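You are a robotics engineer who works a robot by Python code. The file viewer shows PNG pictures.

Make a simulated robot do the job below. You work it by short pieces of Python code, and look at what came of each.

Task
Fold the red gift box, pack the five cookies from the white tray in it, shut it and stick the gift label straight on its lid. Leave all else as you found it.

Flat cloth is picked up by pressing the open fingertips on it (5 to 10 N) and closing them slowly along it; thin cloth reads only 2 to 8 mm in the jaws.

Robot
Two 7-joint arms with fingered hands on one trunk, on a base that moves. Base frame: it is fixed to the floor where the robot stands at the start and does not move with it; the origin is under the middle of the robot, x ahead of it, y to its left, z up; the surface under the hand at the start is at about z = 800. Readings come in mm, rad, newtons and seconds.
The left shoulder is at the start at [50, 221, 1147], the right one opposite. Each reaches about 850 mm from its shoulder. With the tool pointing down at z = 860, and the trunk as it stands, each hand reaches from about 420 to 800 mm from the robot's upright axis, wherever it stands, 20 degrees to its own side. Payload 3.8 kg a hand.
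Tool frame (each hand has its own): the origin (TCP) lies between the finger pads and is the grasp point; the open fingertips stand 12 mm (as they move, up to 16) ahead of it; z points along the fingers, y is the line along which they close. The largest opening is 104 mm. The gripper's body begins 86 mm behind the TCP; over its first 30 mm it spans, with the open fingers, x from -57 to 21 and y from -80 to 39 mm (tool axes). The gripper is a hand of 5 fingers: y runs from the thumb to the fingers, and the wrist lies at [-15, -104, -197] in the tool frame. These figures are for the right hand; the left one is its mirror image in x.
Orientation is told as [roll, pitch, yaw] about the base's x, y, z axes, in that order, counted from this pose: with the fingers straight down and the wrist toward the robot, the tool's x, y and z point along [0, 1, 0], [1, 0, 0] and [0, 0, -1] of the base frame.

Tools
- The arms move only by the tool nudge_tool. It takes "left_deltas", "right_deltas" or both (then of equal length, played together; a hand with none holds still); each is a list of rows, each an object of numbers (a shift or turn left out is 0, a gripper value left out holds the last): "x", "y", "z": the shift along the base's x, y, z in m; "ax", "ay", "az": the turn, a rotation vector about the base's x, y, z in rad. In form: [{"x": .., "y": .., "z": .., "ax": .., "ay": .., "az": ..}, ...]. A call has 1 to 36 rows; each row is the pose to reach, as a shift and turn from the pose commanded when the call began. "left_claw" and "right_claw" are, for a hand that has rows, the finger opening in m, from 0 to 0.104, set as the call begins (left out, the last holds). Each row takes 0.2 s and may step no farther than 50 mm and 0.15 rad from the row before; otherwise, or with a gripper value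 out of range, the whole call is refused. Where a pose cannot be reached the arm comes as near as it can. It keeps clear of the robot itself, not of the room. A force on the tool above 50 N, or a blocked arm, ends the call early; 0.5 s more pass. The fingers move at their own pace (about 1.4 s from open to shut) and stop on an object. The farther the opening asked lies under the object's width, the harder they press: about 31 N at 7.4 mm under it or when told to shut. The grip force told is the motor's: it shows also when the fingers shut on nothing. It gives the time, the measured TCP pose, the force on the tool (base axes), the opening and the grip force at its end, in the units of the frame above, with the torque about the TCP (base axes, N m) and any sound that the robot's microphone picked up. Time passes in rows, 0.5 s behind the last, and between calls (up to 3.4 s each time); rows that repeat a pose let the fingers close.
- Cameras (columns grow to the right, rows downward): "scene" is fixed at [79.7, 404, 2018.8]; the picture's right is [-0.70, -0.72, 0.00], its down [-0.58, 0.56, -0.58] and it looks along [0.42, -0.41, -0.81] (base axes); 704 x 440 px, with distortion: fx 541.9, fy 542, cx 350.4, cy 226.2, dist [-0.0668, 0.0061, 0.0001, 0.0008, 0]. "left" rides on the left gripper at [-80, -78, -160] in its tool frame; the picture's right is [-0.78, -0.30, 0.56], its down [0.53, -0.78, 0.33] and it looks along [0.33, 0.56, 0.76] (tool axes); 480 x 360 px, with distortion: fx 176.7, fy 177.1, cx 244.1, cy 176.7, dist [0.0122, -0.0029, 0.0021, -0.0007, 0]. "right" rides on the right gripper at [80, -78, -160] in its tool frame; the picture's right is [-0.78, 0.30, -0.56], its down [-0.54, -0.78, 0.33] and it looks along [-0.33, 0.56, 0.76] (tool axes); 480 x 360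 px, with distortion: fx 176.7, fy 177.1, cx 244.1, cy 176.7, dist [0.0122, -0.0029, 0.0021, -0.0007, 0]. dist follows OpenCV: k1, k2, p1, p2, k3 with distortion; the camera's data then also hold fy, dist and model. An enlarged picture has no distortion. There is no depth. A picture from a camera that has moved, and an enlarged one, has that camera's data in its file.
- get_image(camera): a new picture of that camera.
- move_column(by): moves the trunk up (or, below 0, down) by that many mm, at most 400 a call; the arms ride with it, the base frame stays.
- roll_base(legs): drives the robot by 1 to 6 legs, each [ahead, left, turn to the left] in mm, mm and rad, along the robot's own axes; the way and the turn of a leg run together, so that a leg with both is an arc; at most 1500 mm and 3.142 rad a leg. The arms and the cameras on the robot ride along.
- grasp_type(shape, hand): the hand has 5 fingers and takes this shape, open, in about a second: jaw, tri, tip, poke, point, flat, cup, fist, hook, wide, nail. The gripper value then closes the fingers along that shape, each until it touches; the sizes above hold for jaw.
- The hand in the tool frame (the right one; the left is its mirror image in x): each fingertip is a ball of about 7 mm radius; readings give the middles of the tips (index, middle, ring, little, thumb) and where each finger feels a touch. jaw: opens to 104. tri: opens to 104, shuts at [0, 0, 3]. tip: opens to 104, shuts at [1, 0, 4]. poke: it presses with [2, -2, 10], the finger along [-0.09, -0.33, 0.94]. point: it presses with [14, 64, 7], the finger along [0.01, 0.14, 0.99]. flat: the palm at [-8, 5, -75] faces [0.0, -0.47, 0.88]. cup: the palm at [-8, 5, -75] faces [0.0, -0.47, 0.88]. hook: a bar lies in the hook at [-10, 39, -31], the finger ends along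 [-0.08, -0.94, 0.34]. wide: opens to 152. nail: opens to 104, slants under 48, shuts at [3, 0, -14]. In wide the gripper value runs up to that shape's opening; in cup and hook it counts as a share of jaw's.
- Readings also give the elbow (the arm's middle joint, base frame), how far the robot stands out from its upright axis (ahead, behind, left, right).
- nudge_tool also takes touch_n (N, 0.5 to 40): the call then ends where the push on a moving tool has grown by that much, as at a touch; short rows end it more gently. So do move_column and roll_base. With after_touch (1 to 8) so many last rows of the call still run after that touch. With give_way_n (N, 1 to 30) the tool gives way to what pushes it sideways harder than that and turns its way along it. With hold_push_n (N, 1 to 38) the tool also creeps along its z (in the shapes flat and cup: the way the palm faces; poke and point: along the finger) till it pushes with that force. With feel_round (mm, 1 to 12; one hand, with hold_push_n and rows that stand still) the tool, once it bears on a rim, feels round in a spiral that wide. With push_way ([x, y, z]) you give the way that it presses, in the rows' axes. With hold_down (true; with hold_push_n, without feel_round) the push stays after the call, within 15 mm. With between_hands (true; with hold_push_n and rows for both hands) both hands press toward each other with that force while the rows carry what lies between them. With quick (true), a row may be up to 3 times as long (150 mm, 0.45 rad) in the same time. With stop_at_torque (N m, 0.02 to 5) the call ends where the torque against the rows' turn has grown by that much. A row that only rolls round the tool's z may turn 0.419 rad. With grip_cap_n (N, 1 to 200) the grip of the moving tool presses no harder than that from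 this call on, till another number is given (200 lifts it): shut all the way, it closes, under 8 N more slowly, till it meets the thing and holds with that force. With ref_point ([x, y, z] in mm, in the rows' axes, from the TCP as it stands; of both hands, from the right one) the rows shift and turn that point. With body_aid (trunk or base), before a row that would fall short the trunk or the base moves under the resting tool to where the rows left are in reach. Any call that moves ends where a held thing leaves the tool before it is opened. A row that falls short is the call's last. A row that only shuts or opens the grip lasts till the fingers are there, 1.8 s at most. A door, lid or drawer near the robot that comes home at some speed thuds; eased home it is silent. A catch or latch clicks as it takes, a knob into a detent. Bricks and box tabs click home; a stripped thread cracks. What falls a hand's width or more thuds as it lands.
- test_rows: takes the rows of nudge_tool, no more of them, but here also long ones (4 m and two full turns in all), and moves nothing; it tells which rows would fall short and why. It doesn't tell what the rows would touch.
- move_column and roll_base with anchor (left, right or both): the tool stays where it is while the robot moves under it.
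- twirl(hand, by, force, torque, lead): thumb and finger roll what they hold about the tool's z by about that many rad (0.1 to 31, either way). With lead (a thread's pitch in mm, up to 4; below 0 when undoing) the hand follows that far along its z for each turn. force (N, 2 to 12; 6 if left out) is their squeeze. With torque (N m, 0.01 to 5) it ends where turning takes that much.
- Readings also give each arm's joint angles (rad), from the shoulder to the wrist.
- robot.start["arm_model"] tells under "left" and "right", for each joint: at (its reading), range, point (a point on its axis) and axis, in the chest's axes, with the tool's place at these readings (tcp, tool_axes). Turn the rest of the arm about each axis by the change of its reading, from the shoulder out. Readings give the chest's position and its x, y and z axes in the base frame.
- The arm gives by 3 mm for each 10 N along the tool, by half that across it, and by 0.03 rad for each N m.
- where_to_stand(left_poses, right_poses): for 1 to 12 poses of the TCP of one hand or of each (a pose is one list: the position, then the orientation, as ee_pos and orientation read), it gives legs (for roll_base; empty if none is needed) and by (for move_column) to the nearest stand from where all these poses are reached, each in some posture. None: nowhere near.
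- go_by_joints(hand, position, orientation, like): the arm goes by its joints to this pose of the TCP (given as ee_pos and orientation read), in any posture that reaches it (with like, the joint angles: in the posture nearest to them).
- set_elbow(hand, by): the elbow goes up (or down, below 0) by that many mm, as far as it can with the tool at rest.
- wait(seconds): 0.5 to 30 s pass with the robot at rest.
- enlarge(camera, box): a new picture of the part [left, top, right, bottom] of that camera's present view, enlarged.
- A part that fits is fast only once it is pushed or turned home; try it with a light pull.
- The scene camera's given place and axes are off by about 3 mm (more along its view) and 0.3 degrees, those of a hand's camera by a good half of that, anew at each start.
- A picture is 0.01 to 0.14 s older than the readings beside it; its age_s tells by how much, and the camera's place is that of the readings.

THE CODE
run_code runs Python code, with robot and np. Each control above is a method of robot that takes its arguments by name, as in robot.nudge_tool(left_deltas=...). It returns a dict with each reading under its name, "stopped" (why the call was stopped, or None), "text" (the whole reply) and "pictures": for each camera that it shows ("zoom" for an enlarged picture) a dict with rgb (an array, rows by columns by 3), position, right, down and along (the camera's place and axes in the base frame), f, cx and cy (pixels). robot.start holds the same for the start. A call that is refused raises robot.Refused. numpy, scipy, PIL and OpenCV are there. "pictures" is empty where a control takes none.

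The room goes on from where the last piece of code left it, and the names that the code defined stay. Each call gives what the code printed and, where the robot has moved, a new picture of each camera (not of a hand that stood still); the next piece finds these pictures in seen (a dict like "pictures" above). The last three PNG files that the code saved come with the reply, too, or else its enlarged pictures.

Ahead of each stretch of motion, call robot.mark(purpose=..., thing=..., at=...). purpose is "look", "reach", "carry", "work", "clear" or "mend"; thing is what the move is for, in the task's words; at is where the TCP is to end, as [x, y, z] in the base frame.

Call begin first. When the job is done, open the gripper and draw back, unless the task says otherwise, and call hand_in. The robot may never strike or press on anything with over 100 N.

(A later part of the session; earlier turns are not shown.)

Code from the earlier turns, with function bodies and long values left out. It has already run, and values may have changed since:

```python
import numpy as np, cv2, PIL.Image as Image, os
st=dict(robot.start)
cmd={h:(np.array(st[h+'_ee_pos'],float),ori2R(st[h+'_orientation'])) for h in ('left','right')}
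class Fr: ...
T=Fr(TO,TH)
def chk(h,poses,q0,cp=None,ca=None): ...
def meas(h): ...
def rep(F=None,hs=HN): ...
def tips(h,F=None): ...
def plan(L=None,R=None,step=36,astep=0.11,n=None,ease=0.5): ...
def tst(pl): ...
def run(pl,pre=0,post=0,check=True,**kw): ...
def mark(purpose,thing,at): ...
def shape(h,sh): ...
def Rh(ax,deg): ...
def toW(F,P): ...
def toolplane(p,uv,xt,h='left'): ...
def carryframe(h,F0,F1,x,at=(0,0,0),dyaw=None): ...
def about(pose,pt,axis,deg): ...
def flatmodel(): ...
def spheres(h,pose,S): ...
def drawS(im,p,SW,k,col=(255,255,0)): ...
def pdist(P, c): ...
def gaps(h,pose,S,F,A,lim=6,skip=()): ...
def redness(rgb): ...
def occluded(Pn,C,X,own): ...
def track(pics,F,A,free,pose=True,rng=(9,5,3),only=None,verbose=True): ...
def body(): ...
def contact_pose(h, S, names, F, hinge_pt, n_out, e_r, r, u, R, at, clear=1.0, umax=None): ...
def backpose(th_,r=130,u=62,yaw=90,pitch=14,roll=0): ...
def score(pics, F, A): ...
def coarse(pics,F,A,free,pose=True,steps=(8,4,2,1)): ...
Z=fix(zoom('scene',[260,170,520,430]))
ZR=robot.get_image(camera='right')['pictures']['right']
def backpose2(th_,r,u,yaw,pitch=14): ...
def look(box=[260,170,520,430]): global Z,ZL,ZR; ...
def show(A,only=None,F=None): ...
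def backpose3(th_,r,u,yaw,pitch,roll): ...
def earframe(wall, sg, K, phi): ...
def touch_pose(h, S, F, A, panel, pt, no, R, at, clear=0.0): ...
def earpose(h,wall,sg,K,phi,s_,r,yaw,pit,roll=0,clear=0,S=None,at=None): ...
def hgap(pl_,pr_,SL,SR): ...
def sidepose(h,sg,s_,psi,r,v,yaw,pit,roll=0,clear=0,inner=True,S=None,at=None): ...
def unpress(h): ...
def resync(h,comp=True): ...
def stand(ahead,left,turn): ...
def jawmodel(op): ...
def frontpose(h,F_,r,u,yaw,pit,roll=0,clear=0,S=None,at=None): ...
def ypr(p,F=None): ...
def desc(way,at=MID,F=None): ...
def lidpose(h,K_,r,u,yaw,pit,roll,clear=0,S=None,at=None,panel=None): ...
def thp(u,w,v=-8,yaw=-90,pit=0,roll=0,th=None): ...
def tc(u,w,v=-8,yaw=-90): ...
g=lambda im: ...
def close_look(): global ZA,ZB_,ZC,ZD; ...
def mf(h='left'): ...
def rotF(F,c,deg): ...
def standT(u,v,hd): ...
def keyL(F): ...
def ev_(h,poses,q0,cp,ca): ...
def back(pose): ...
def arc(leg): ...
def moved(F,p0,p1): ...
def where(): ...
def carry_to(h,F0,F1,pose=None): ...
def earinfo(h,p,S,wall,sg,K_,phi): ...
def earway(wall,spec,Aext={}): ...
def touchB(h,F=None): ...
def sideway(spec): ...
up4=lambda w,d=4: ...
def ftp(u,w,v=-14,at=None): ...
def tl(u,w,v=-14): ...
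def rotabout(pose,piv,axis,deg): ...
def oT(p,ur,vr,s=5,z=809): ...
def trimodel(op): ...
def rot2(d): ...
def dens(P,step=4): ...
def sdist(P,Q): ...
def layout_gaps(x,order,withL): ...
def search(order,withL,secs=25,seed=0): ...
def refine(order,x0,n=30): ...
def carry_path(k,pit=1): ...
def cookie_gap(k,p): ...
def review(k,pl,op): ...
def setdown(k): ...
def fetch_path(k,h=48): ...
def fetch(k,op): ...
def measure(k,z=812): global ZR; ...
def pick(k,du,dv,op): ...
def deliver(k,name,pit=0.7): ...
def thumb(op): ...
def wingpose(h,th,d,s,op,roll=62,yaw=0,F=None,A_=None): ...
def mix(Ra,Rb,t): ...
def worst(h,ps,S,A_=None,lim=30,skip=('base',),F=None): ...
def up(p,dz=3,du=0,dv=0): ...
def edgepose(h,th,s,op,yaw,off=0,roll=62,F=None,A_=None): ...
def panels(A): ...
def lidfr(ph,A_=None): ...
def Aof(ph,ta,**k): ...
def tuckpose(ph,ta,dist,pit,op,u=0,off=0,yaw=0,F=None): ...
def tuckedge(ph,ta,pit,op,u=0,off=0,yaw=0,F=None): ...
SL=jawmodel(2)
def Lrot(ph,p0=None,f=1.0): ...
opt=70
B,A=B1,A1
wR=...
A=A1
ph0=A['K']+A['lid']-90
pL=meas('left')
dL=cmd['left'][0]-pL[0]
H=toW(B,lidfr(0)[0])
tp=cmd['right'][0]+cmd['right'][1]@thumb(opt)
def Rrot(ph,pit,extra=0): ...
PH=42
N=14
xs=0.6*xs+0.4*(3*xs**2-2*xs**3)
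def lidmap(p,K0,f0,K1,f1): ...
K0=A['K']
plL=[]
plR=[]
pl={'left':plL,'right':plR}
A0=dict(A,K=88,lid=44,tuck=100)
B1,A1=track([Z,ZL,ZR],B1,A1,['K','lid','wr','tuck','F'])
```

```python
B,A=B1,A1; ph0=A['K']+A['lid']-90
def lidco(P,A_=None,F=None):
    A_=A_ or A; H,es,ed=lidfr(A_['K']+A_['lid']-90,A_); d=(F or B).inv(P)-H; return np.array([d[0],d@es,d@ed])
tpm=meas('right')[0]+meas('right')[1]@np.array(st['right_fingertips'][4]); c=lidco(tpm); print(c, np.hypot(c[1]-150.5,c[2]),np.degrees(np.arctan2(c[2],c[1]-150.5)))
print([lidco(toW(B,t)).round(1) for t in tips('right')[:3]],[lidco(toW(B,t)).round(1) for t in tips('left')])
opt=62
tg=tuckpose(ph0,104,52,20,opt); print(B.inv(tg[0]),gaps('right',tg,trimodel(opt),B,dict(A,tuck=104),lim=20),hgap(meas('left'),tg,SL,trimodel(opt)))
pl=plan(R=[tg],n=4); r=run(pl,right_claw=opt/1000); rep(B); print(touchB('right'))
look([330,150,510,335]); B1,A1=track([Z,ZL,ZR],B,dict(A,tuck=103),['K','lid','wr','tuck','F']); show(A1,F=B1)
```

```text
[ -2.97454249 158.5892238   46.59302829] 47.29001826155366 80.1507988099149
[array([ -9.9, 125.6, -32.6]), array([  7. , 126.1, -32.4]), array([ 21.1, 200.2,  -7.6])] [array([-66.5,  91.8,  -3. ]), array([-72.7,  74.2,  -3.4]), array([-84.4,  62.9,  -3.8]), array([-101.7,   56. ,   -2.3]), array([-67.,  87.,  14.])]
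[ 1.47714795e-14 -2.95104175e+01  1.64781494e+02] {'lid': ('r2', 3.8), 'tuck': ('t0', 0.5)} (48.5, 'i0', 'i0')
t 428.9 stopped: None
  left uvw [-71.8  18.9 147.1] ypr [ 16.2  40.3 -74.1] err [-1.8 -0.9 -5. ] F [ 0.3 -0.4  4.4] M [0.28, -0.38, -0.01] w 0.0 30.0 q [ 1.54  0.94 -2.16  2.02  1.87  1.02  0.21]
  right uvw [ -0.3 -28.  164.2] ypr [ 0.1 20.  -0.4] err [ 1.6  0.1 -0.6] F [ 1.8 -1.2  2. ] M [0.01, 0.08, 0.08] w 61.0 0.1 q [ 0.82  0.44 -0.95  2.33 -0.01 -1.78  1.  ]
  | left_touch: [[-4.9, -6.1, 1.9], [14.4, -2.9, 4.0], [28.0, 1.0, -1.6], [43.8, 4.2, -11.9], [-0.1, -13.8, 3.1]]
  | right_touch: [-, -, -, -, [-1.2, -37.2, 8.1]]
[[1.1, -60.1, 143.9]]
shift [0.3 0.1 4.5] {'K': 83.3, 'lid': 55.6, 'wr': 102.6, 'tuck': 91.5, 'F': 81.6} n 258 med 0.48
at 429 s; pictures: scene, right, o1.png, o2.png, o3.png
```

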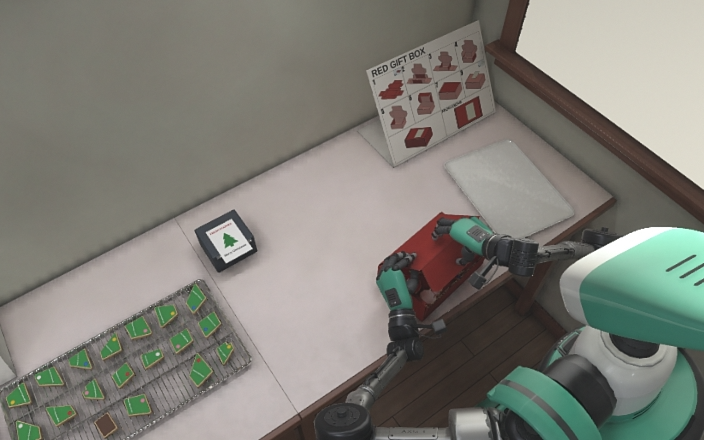

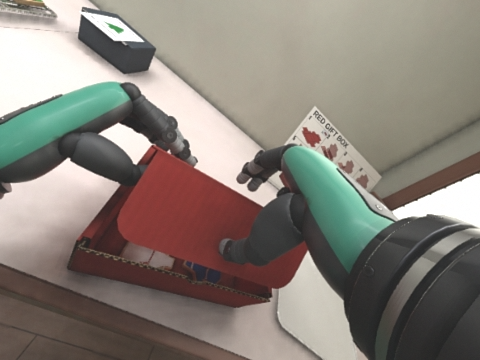

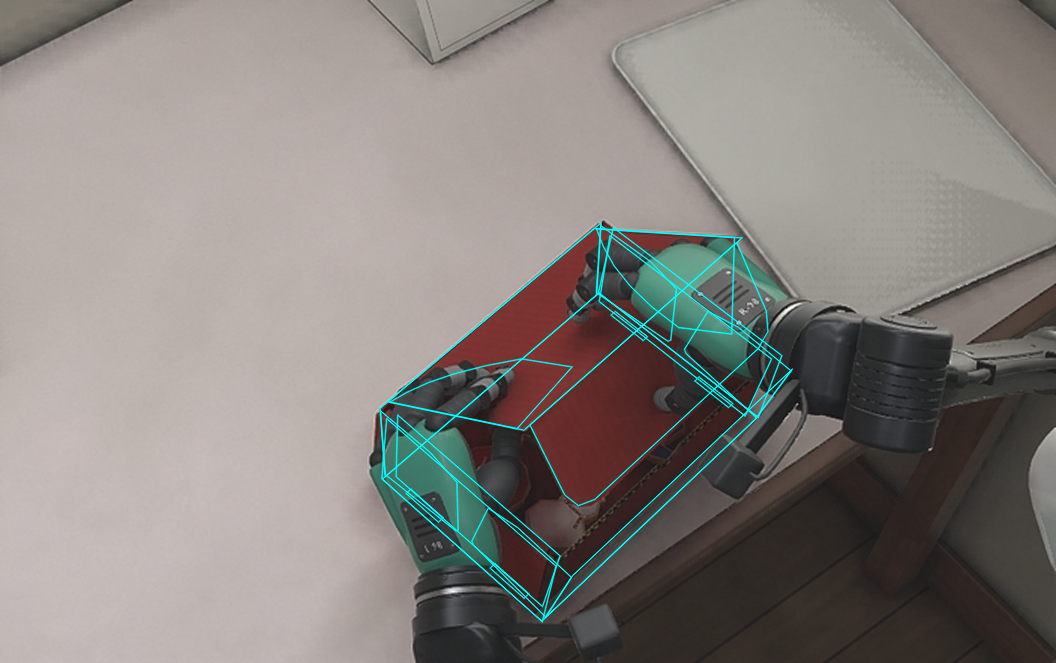

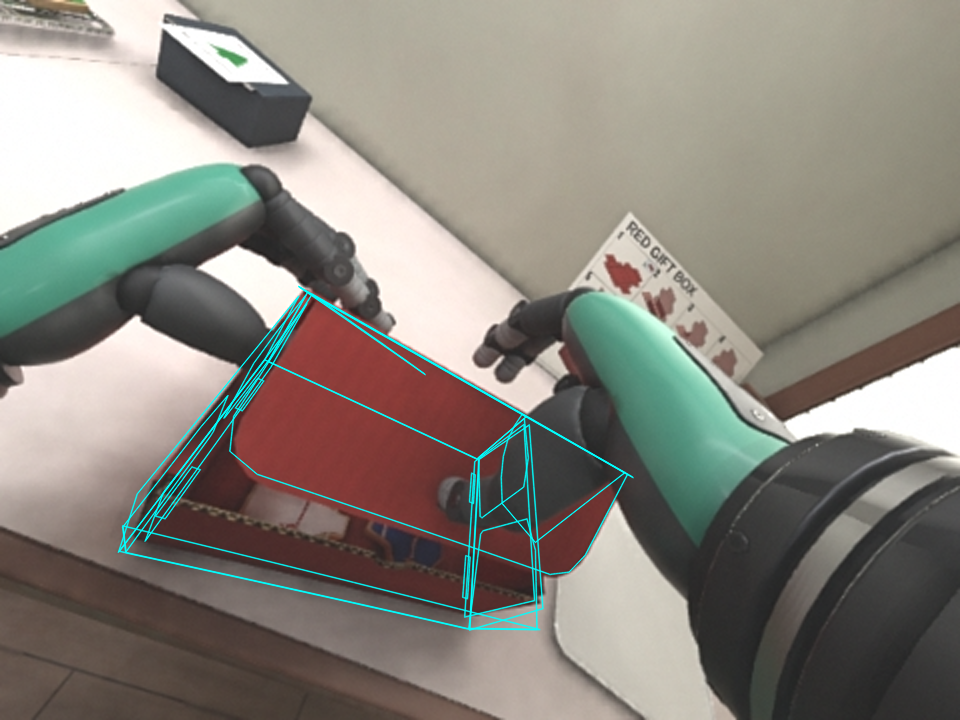

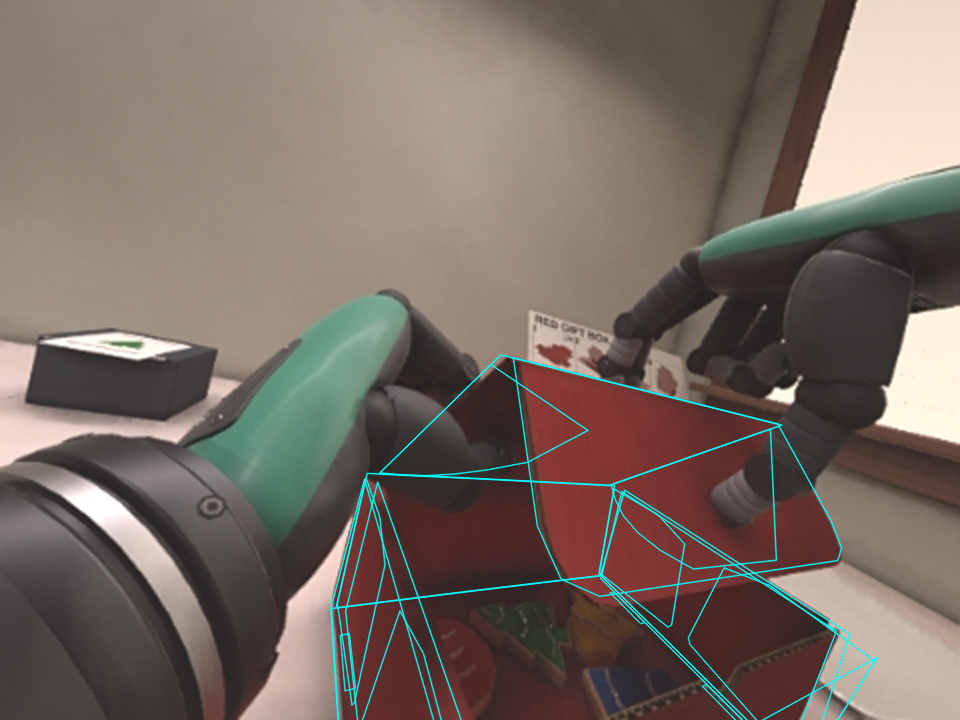

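```python
best=None
for dv,dth in ((8,4),(12,5),(14,6),(10,6)):
    Bg=Fr(B.P(3,dv),B.th+np.radians(dth))
    B2,A2=track([Z,ZL,ZR],Bg,dict(A,K=89,lid=51,tuck=92,F=86),['K','lid','tuck','F'],rng=(7,4,3)); sc=score([Z,ZL,ZR],B2,A2); print(sc,T.inv(B2.P(0,0)).round(1),round(np.degrees(B2.th-T.th),1))
    if best is None or sc<best[0]: best=(sc,B2,A2)
_,B1,A1=best; show(A1,F=B1); print(A1)
```

```text
shift [-2.1  1.9  0.5] {'K': 89.7, 'lid': 49.4, 'tuck': 92.1, 'F': 84.7} n 349 med 0.74
6161.0 [227.6 110.7   0. ] 8.6
shift [-2.3 -1.8 -0.8] {'K': 89.7, 'lid': 49.5, 'tuck': 92.2, 'F': 85.2} n 347 med 0.7
6154.0 [227.6 110.9   0. ] 8.4
shift [-2.5 -5.3 -1.8] {'K': 88.7, 'lid': 50.4, 'tuck': 92.6, 'F': 90.5} n 324 med 0.72
6168.5 [228.  109.4   0. ] 8.3
shift [-5.1 -1.7 -1. ] {'K': 88.6, 'lid': 50.4, 'tuck': 88.0, 'F': 85.5} n 345 med 0.49
6393.5 [225.1 108.5   0. ] 9.1
{'K': 89.72498369315436, 'lid': 49.460847590203926, 'eKr': 90, 'eKl': 90, 'Ir': 180, 'Sr': 90, 'F': 85.23212928072174, 'eFr': 90, 'eFl': 90, 'Jr': 90, 'Sl': 90, 'Il': 180, 'Jl': 90, 'wl': 174, 'wr': 102.58544986757597, 'tuck': 92.15138906512402, 'TL': 74.0}
at 429 s; pictures: o1.png, o2.png, o3.png
```

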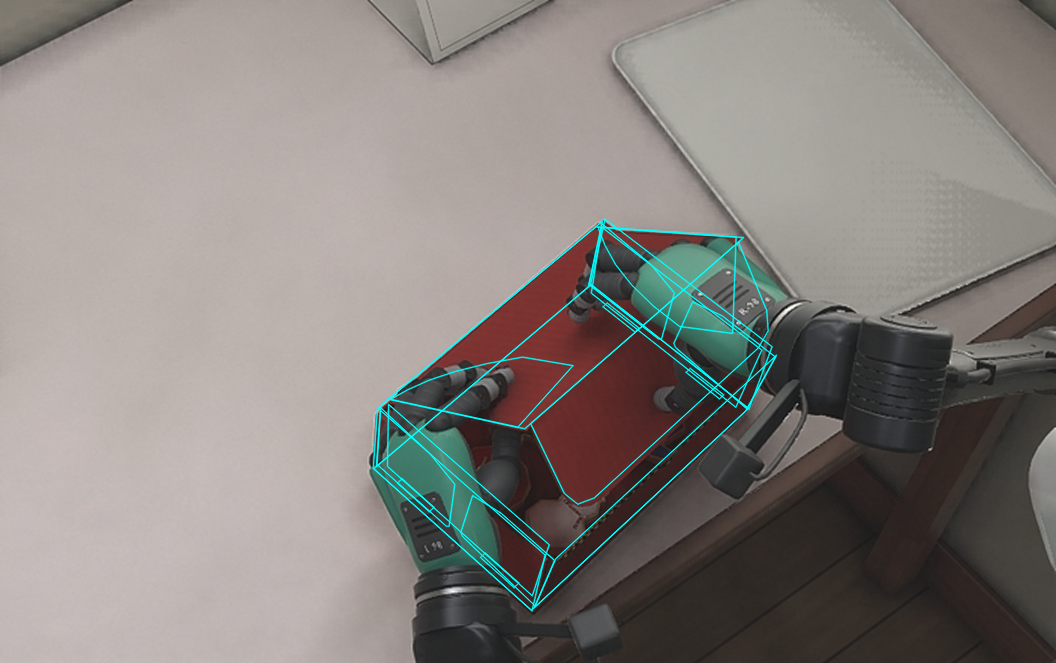

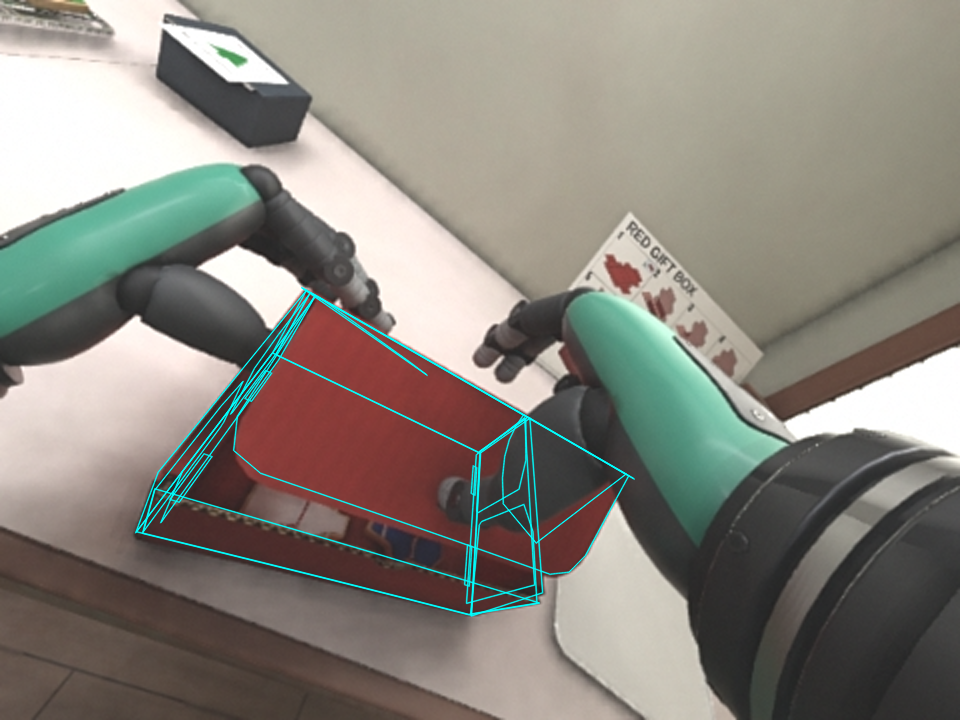

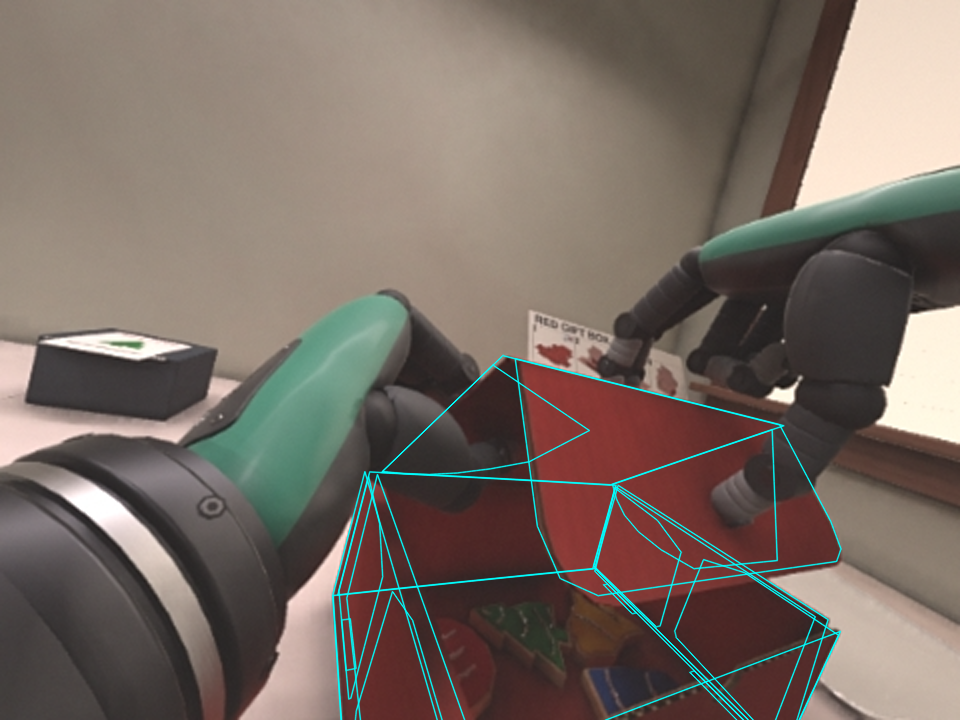

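```python
B,A=B1,A1; ph0=A['K']+A['lid']-90
resync('left'); pL=meas('left'); opl=70
H_,es,ed=lidfr(ph0)
def LT(u,s,d,R_): 
    c=H_+s*es+d*ed; c[0]=u; return (B.P(*c)-R_@thumb(opl),R_)
print(lidco(pL[0]),lidco(pL[0]+pL[1]@thumb(opl)),ypr(pL))
Rb=B.R(-14,0,-64); Ra=pL[1]
stop=B.pose(-42,77+1+8+14,72,-14,0,-64,at=thumb(opl))
wL=[LT(-85,90,40,Ra),LT(-112,92,42,mix(Ra,Rb,0.05)),LT(-140,90,36,mix(Ra,Rb,0.2)),(B.P(-158,60,112)-mix(Ra,Rb,0.7)@thumb(opl),mix(Ra,Rb,0.7)),(B.P(-125,112,88)-Rb@thumb(opl),Rb),stop]
pl=plan(L=wL,step=26); print(len(pl['left']),tst(pl))
for i,p in enumerate(pl['left']):
    print(i,B.inv(p[0]+p[1]@thumb(opl)).round(),gaps('left',p,jawmodel(opl),B,dict(A,wl=110),lim=16,skip=('wl',) if i<6 else ()),hgap(p,meas('right'),jawmodel(opl),trimodel(62))[0])
chk('left',pl['left'][::3]+pl['left'][-1:],np.array(st['left_joint angles']))
```

```text
[-71.73815931  88.06102737  -5.34277276] [-62.85714138  92.99456873  35.48660013] [ 12.  40. -74.]
15 every row is in reach
0 [-76. -16. 115.] {} 73.6
1 [-93. -18. 114.] {} 88.0
2 [-114.  -20.  114.] {} 105.8
3 [-138.  -16.  117.] {} 126.7
4 [-145.   -4.  118.] {} 131.7
5 [-151.   17.  118.] {} 138.2
6 [-156.   42.  115.] {} 147.8
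7 [-158.   65.  111.] {} 158.6
8 [-150.   90.  102.] {} 166.2
9 [-134.  109.   92.] {} 169.0
10 [-116.  112.   85.] {} 163.0
11 [-97. 112.  79.] {} 154.6
12 [-76. 109.  75.] {} 145.9
13 [-58. 105.  73.] {} 136.3
14 [-42. 100.  72.] {'K': ('t1', 12.5), 'lid': ('t1', 12.5)} 127.1
   l [ 1.01  1.06 -1.57  2.02  1.68  0.76  0.19] err 0.1 elbow [ 197.  281. 1041.] wrist [329.  12. 905.]
   l [ 0.71  1.24 -1.18  2.04  1.42  0.49  0.55] err 0.0 elbow [ 147.  313. 1053.] wrist [343.  81. 926.]
   l [ 1.26  1.16 -1.56  1.76  0.63  0.27  1.71] err 0.0 elbow [ 199.  296. 1087.] wrist [439. 108. 963.]
   l [ 1.6   0.77 -1.98  1.22  0.22  0.54  2.5 ] err 0.0 elbow [ 286.  214. 1113.] wrist [551.  86. 965.]
   l [ 1.57  0.64 -1.99  1.17  0.3   0.46  2.45] err 0.0 elbow [ 304.  179. 1104.] wrist [552.  28. 949.]
   l [ 1.58  0.59 -2.    1.21  0.39  0.39  2.38] err 0.0 elbow [ 310.  166. 1103.] wrist [542.  -6. 946.]
at 429 s; pictures: scene
```

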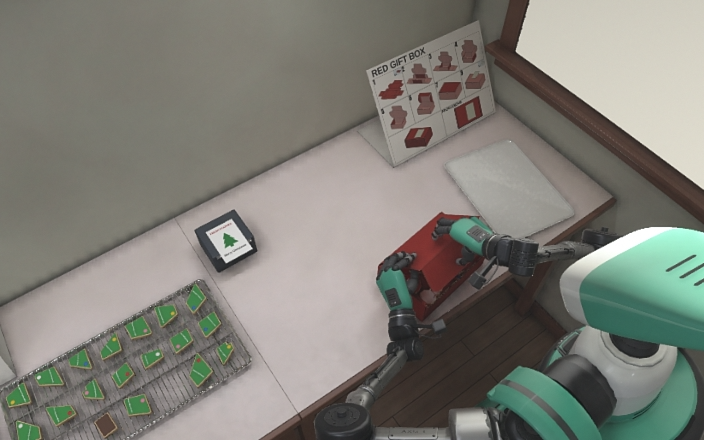

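```python
wL1=wL[:4]+[(B.P(-150,112,98)-Rb@thumb(opl),Rb)]
pl=plan(L=wL1,step=26); print(len(pl['left']))
mark('reach','back wall of the gift box',wL1[-1][0])
r=run(pl,pre=4,left_claw=opl/1000); rep(B); print(touchB('right'))
look([330,150,510,335]); B1,A1=coarse([Z,ZL,ZR],B,dict(A,wl=112),['lid','tuck','wl'],steps=(6,3,1.5)); B1,A1=track([Z,ZL,ZR],B1,A1,['K','lid','wl','tuck','F']); show(A1,F=B1)
```

```text
11
t 434.1 stopped: None
  left uvw [-143.4  153.2   98.7] ypr [-14.3   0.1 -63.8] err [-0.1  1.4 -0.4] F [-0.6 -0.3 -0.5] M [-0.03, -0.02, 0.01] w 69.2 0.1 q [ 1.83  0.68 -2.38  1.19  0.65  0.66  2.28]
  right uvw [ -3.6 -36.8 164.8] ypr [-4.1 19.9 -0.4] err [ 2.6 -0.2  0. ] F [-0.2 -0.6  1.1] M [-0.01, 0.06, 0.04] w 61.0 0.0 q [ 0.82  0.44 -0.95  2.33 -0.01 -1.79  1.  ]
  | right_touch: [-, -, -, -, [0.9, -37.6, 8.4]]
[[-6.8, -69.1, 144.1]]
coarse [ 0.  16.8  0. ] {'lid': np.float64(55.5), 'tuck': np.float64(81.7), 'wl': np.float64(112.0)} 2877.0
shift [-1.  -1.4 -1.4] {'K': 90.1, 'lid': 51.3, 'wl': 115.2, 'tuck': 79.1, 'F': 86.9} n 487 med 0.48
at 434 s; pictures: scene, left, o1.png, o2.png, o3.png
```

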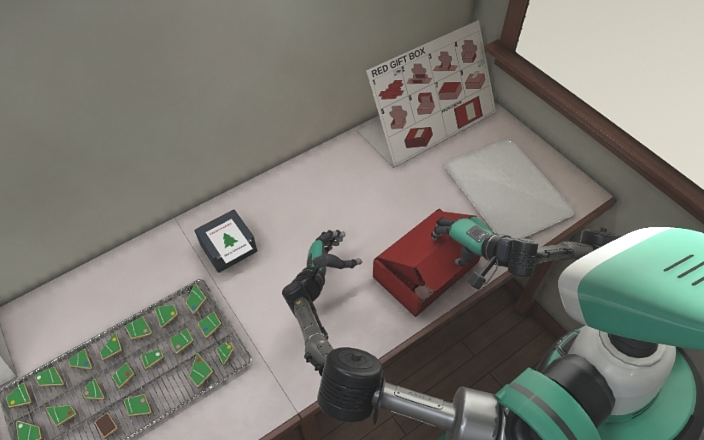

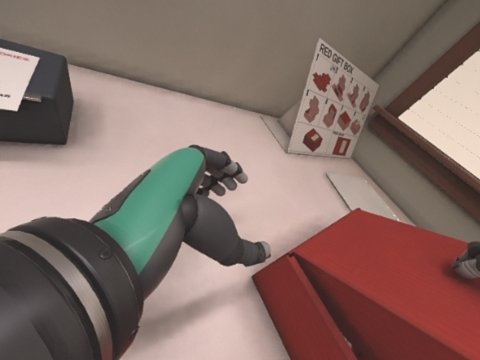

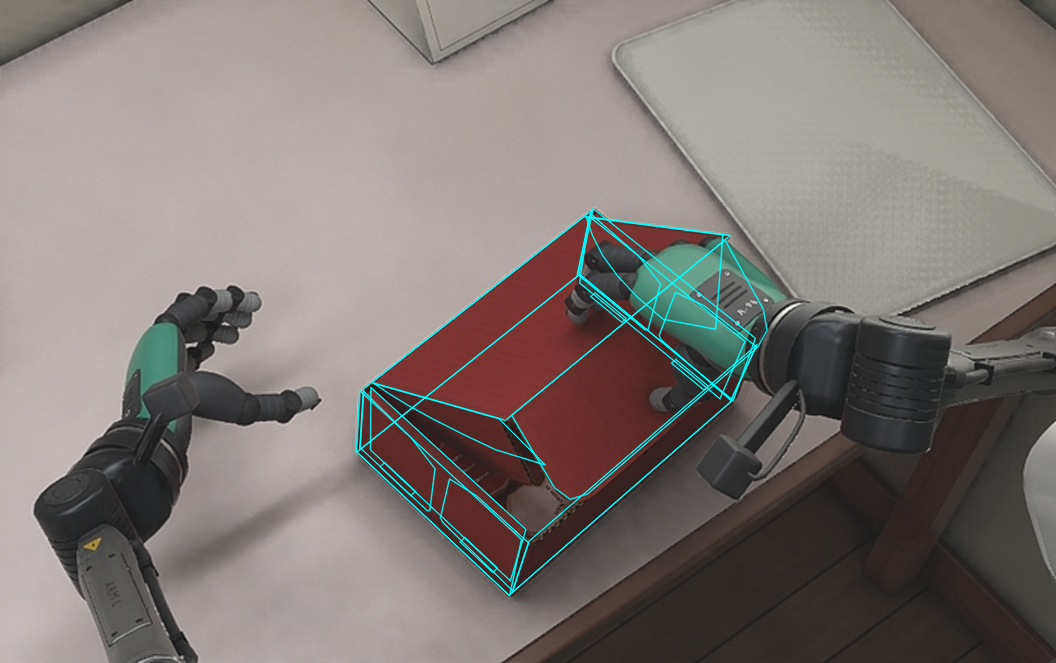

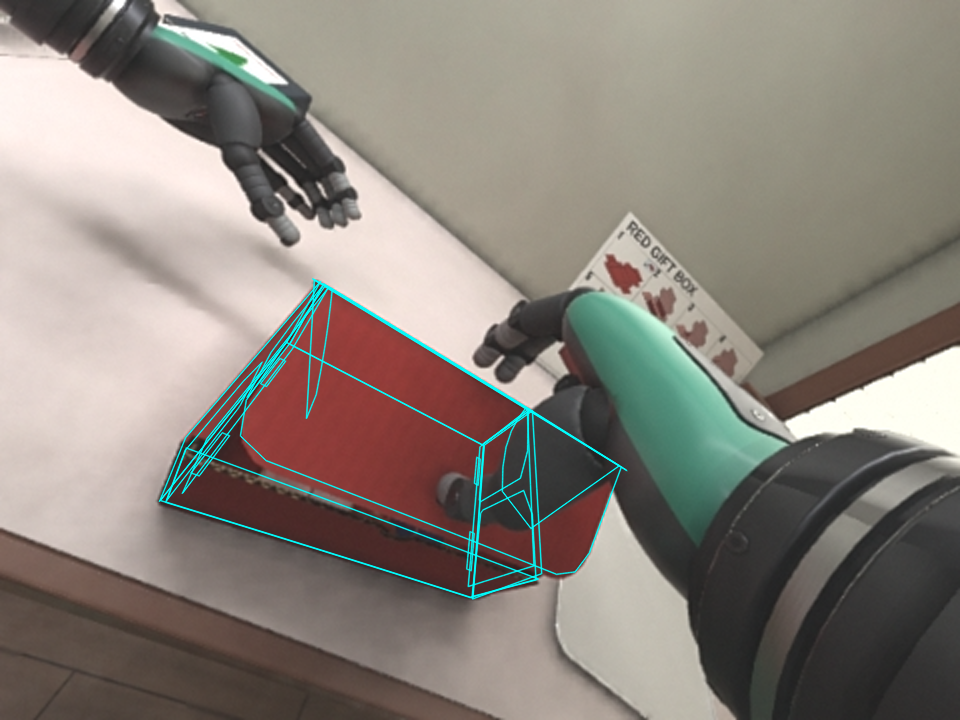

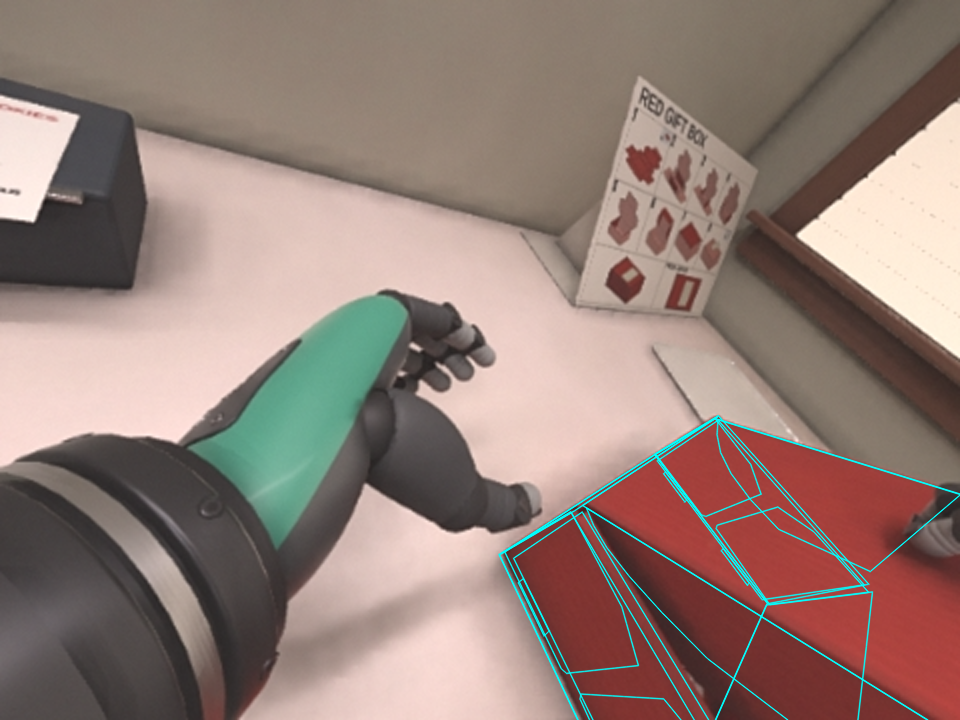

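```python
B,A=B1,A1; ph0=A['K']+A['lid']-90
tpm=meas('right')[0]+meas('right')[1]@np.array(st['right_fingertips'][4]); c=lidco(tpm); t=np.radians(A['tuck']); dist=(c[1]-150.5)*np.cos(t)+c[2]*np.sin(t); print(c,'dist',dist,'off',(c[1]-150.5)*np.sin(t)-c[2]*np.cos(t))
Rb=B.R(-14,0,-64)
def LS(u,v,w): return (B.P(u,v,w)-Rb@thumb(opl),Rb)
wL=[LS(-110,108,84),LS(-55,104,72),LS(-30,93,70),LS(-28,86.5,70)]
pl=plan(L=wL,step=24); print(len(pl['left']),worst('left',pl['left'],jawmodel(opl)),gaps('left',wL[-1],jawmodel(opl),B,A,lim=25))
mark('reach','back wall of the gift box',wL[-1][0])
r=run(pl); rep(B); print(tips('left')[4],touchB('left'))
uR=c[0]; dR=float(np.clip(dist,46,52))
way=[(52,90,20),(53,103,22),(57,103,27)]
wR=[tuckpose(p_,t_,dR,pi,opt,u=uR) for p_,t_,pi in way]
for w,p in zip(way,wR): print(w,B.inv(p[0]).round(),gaps('right',p,trimodel(opt),B,Aof(w[0],w[1]),lim=16))
print(tst(plan(R=wR,step=6)))
```

```text
[ -2.45146472 168.23775025  53.9747879 ] dist 56.34888380765658 off 7.260083096982587
7 {'K': ('t1', -0.5, 6), 'eKl': ('t0', 20.6, 1), 'Sl': ('t0', 19.0, 1), 'Il': ('t0', 24.1, 1), 'lid': ('t1', -0.2, 6), 'wl': ('t1', 23.6, 3)} {'K': ('t1', -0.5), 'lid': ('t1', -0.2), 'Sl': ('w0', 19.8), 'eKl': ('w0', 23.7)}
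t 436.2 stopped: None
  left uvw [-20.5 128.6  68.8] ypr [-13.9   0.1 -63.7] err [ 0.9  0.5 -2.3] F [0.3 1.5 0.2] M [0.01, 0.03, -0.07] w 69.1 0.0 q [ 1.62  0.5  -2.1   1.14  0.53  0.43  2.31]
  right uvw [ -1.7 -53.1 164.1] ypr [-2.8 19.9 -0.3] err [ 1.7  0.2 -0.7] F [ 0.5 -1.9  0.9] M [0.02, 0.13, 0.01] w 63.5 0.0 q [ 0.82  0.44 -0.95  2.33 -0.01 -1.78  1.  ]
  | left_touch: [-, -, -, -, [-2.4, -55.5, -16.8]]
  | right_touch: [-, -, -, -, [1.2, -37.9, 10.6]]
[-27.5  87.5  67.2] [[-47.4, 78.1, 78.4]]
(52, 90, 20) [ -2. -46. 158.] {'lid': ('m0', 3.1), 'tuck': ('t0', 0.4)}
(53, 103, 22) [ -2. -38. 149.] {'lid': ('r1', 1.1), 'tuck': ('t0', 0.6)}
(57, 103, 27) [ -2. -43. 141.] {'lid': ('r1', 2.1), 'tuck': ('t0', 0.6)}
every row is in reach
at 436 s; pictures: scene, left
```

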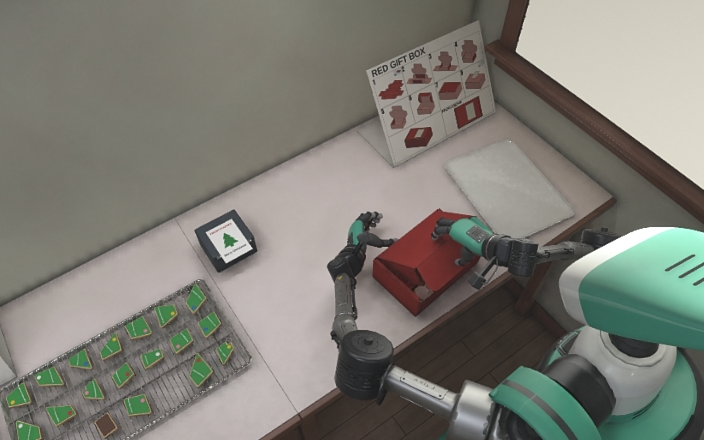

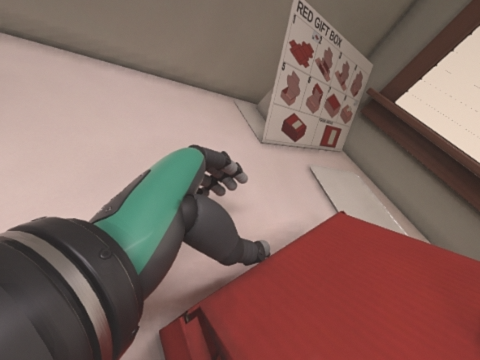

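```python
dR=54
way=[(52,90,22),(53,103,25),(56,104,29)]
wR=[tuckpose(p_,t_,dR,pi,opt,u=uR-2,off=-1) for p_,t_,pi in way]
pl=plan(R=wR,step=7,ease=0.3); print(len(pl['right']))
mark('work','tuck flap of the gift box',wR[-1][0])
r=run(pl); rep(B); print(touchB('left'),touchB('right'))
look([330,150,510,335]); B1,A1=coarse([Z,ZL,ZR],B,Aof(56,102),['K','lid','tuck'],steps=(3,1.5)); B1,A1=track([Z,ZL,ZR],B1,A1,['K','lid','tuck','F']); show(A1,F=B1)
print('tuck edge',panels(A1)['tuck'][4:6].round(1),'rim',panels(A1)['F'][2].round(1))
```

```text
5
t 437.6 stopped: None
  left uvw [-20.2 128.8  69.1] ypr [-14.1  -0.  -63.7] err [ 1.   0.2 -2. ] F [-0.4  3.1 -0.7] M [0.01, 0.03, -0.05] w 68.6 0.1 q [ 1.62  0.5  -2.1   1.13  0.53  0.44  2.31]
  right uvw [ -4.3 -39.2 142.2] ypr [ 0.2 28.6 -0.2] err [ 2.5 -0.3 -0. ] F [ 1.  -2.3  1.3] M [-0.03, 0.13, 0.02] w 62.1 0.0 q [ 0.74  0.53 -1.03  2.33 -0.2  -1.55  1.06]
  | left_touch: [-, -, -, -, [-0.9, -55.3, -17.5]]
  | right_touch: [-, -, -, -, [-0.1, -34.6, 6.8]]
[[-48.5, 78.8, 77.7]] [[-4.1, -66.3, 119.6]]
coarse [0. 0. 0.] {'K': np.float64(91.6), 'lid': np.float64(54.4), 'tuck': np.float64(112.5)} 7196.0
shift [-0.2  1.3  0.1] {'K': 90.0, 'lid': 57.0, 'tuck': 104.5, 'F': 84.0} n 407 med 0.58
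tuck edge [[ 84.  -72.6  97.3]
 [-84.  -72.6  97.3]] rim [115.5 -85.6  84.6]
at 438 s; pictures: scene, right, o1.png, o2.png, o3.png
```

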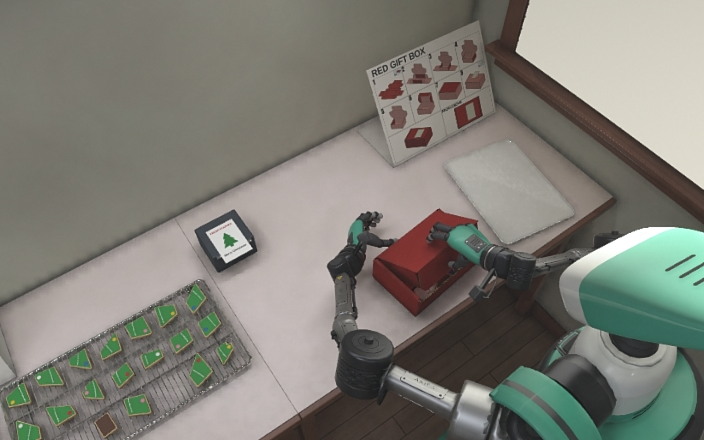

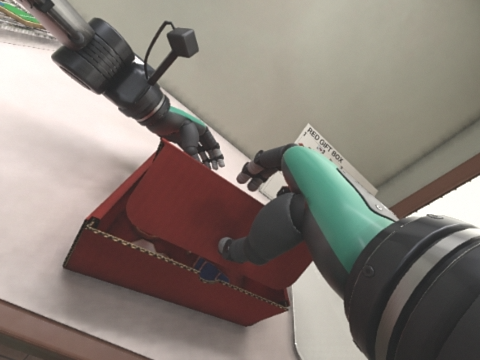

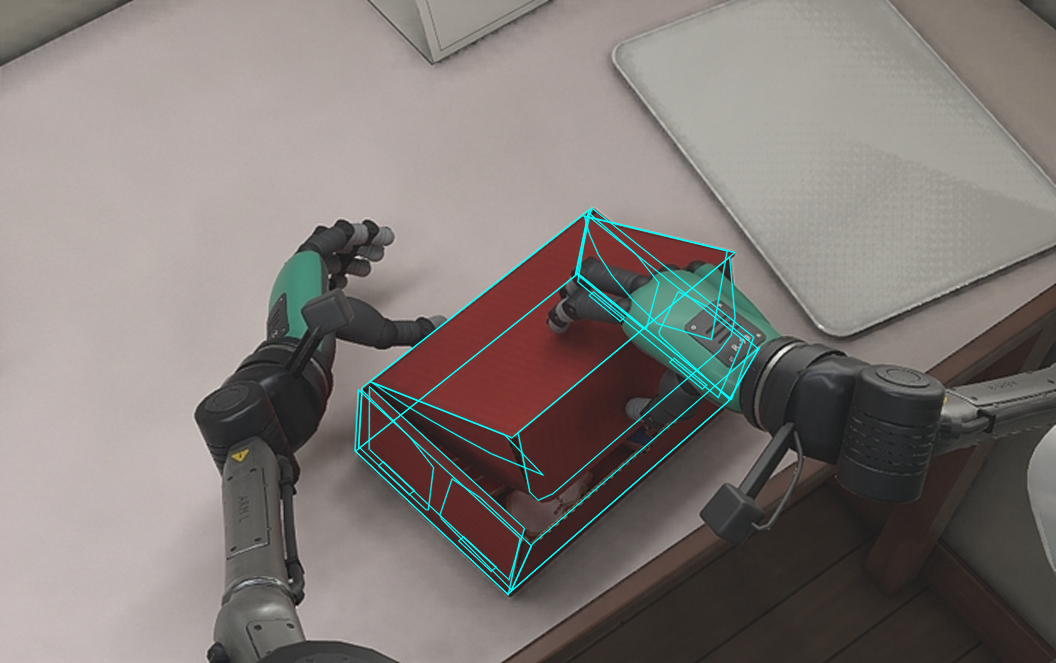

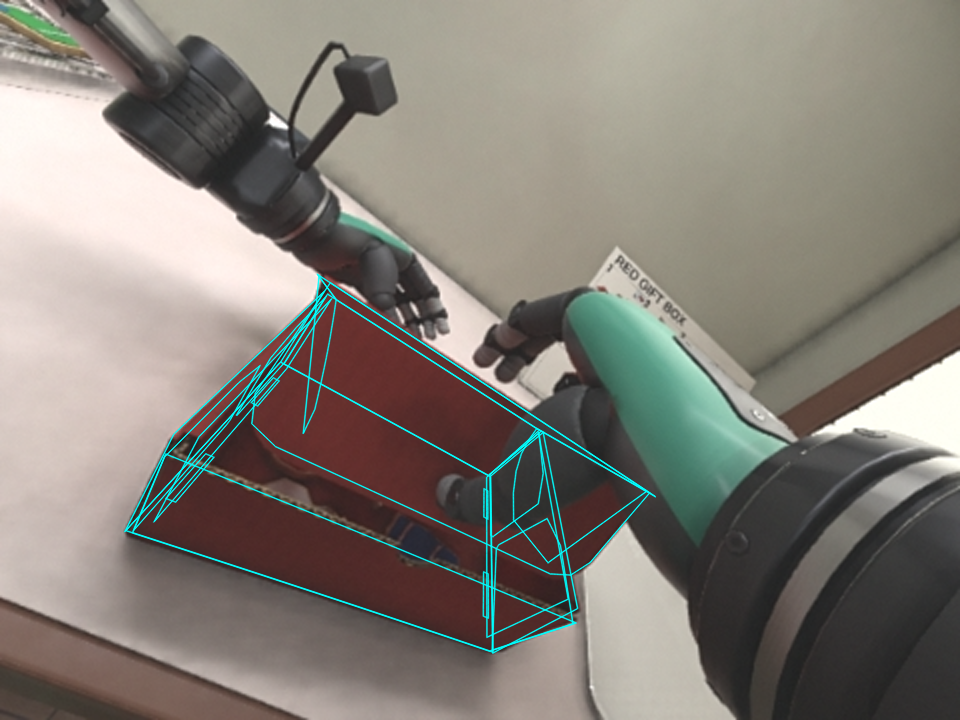

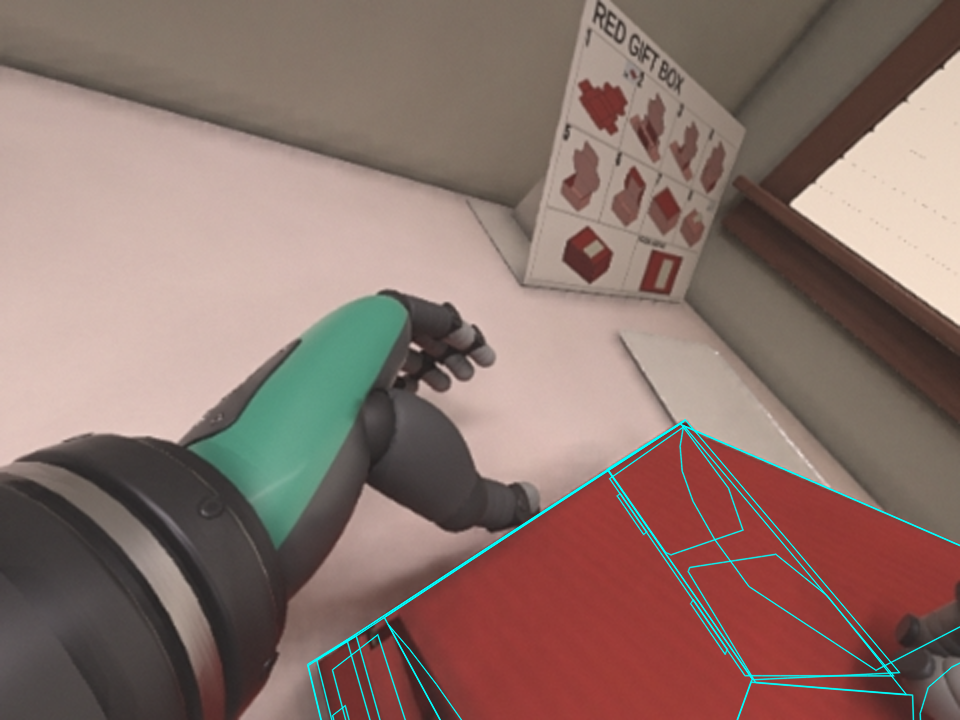

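```python
B,A=B1,A1
tpm=meas('right')[0]+meas('right')[1]@np.array(st['right_fingertips'][4]); c=lidco(tpm); t=np.radians(A['tuck']); dist=(c[1]-150.5)*np.cos(t)+c[2]*np.sin(t); off=(c[1]-150.5)*np.sin(t)-c[2]*np.cos(t); print(c,'dist',dist,'off',off)
cc=lidco(cmd['right'][0]+cmd['right'][1]@thumb(opt)); dist=(cc[1]-150.5)*np.cos(t)+cc[2]*np.sin(t); off=(cc[1]-150.5)*np.sin(t)-cc[2]*np.cos(t)-8.9
way=[(62,103.5,33),(66.5,102.5,36)]
wR=[tuckpose(p_,t_,dist,pi,opt,u=cc[0],off=off) for p_,t_,pi in way]
for w,p in zip(way,wR): print(w,B.inv(p[0]+p[1]@thumb(opt)).round(),gaps('right',p,trimodel(opt),B,Aof(w[0],w[1]),lim=16))
pl=plan(R=wR,step=7,ease=0.3); print(len(pl['right']))
mark('work','lid of the gift box',wR[-1][0])
r=run(pl); rep(B); print(touchB('left'),touchB('right'))
look([330,150,510,335]); B1,A1=track([Z,ZL,ZR],B,Aof(66.5,102),['K','lid','tuck','F']); show(A1,F=B1)
print('tuck edge',panels(A1)['tuck'][4:6].round(1),'rim',panels(A1)['F'][2].round(1))
```

```text
[ -3.46552651 145.48906202  52.64922987] dist 52.220136413277295 off 8.373067416482964
(62, 103.5, 33) [ -4. -79. 109.] {'lid': ('r2', 3.6), 'F': ('t0', 15.4), 'tuck': ('t0', 1.7)}
(66.5, 102.5, 36) [ -4. -81.  97.] {'lid': ('r1', 3.3), 'F': ('t0', 3.3), 'tuck': ('t0', 1.7)}
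4
t 438.9 stopped: None
  left uvw [-20.  127.7  69. ] ypr [-14.1  -0.  -63.7] err [ 1.2  0.3 -2.1] F [-0.4  3.   0.5] M [0.03, 0.02, -0.06] w 70.9 0.1 q [ 1.62  0.5  -2.1   1.13  0.53  0.44  2.31]
  right uvw [ -4.6 -51.7 119.1] ypr [ 0.1 35.7 -0.2] err [-0.2  0.3 -1.9] F [ 1.2 -1.   0.9] M [-0.05, 0.1, 0.08] w 61.9 0.1 q [ 0.65  0.6  -1.13  2.33 -0.44 -1.44  1.17]
  | left_touch: [-, -, -, -, [-2.5, -51.7, 4.1]]
  | right_touch: [-, -, -, -, [-0.2, -34.9, 8.0]]
[[-28.0, 76.4, 69.4]] [[-4.3, -75.4, 92.2]]
shift [ 0.1 -0.1  0. ] {'K': 89.9, 'lid': 67.5, 'tuck': 100.2, 'F': 82.9} n 403 med 0.55
tuck edge [[ 84.  -77.7  71.1]
 [-84.  -77.7  71.1]] rim [115.5 -87.2  84.4]
at 439 s; pictures: scene, right, o1.png, o2.png, o3.png
```

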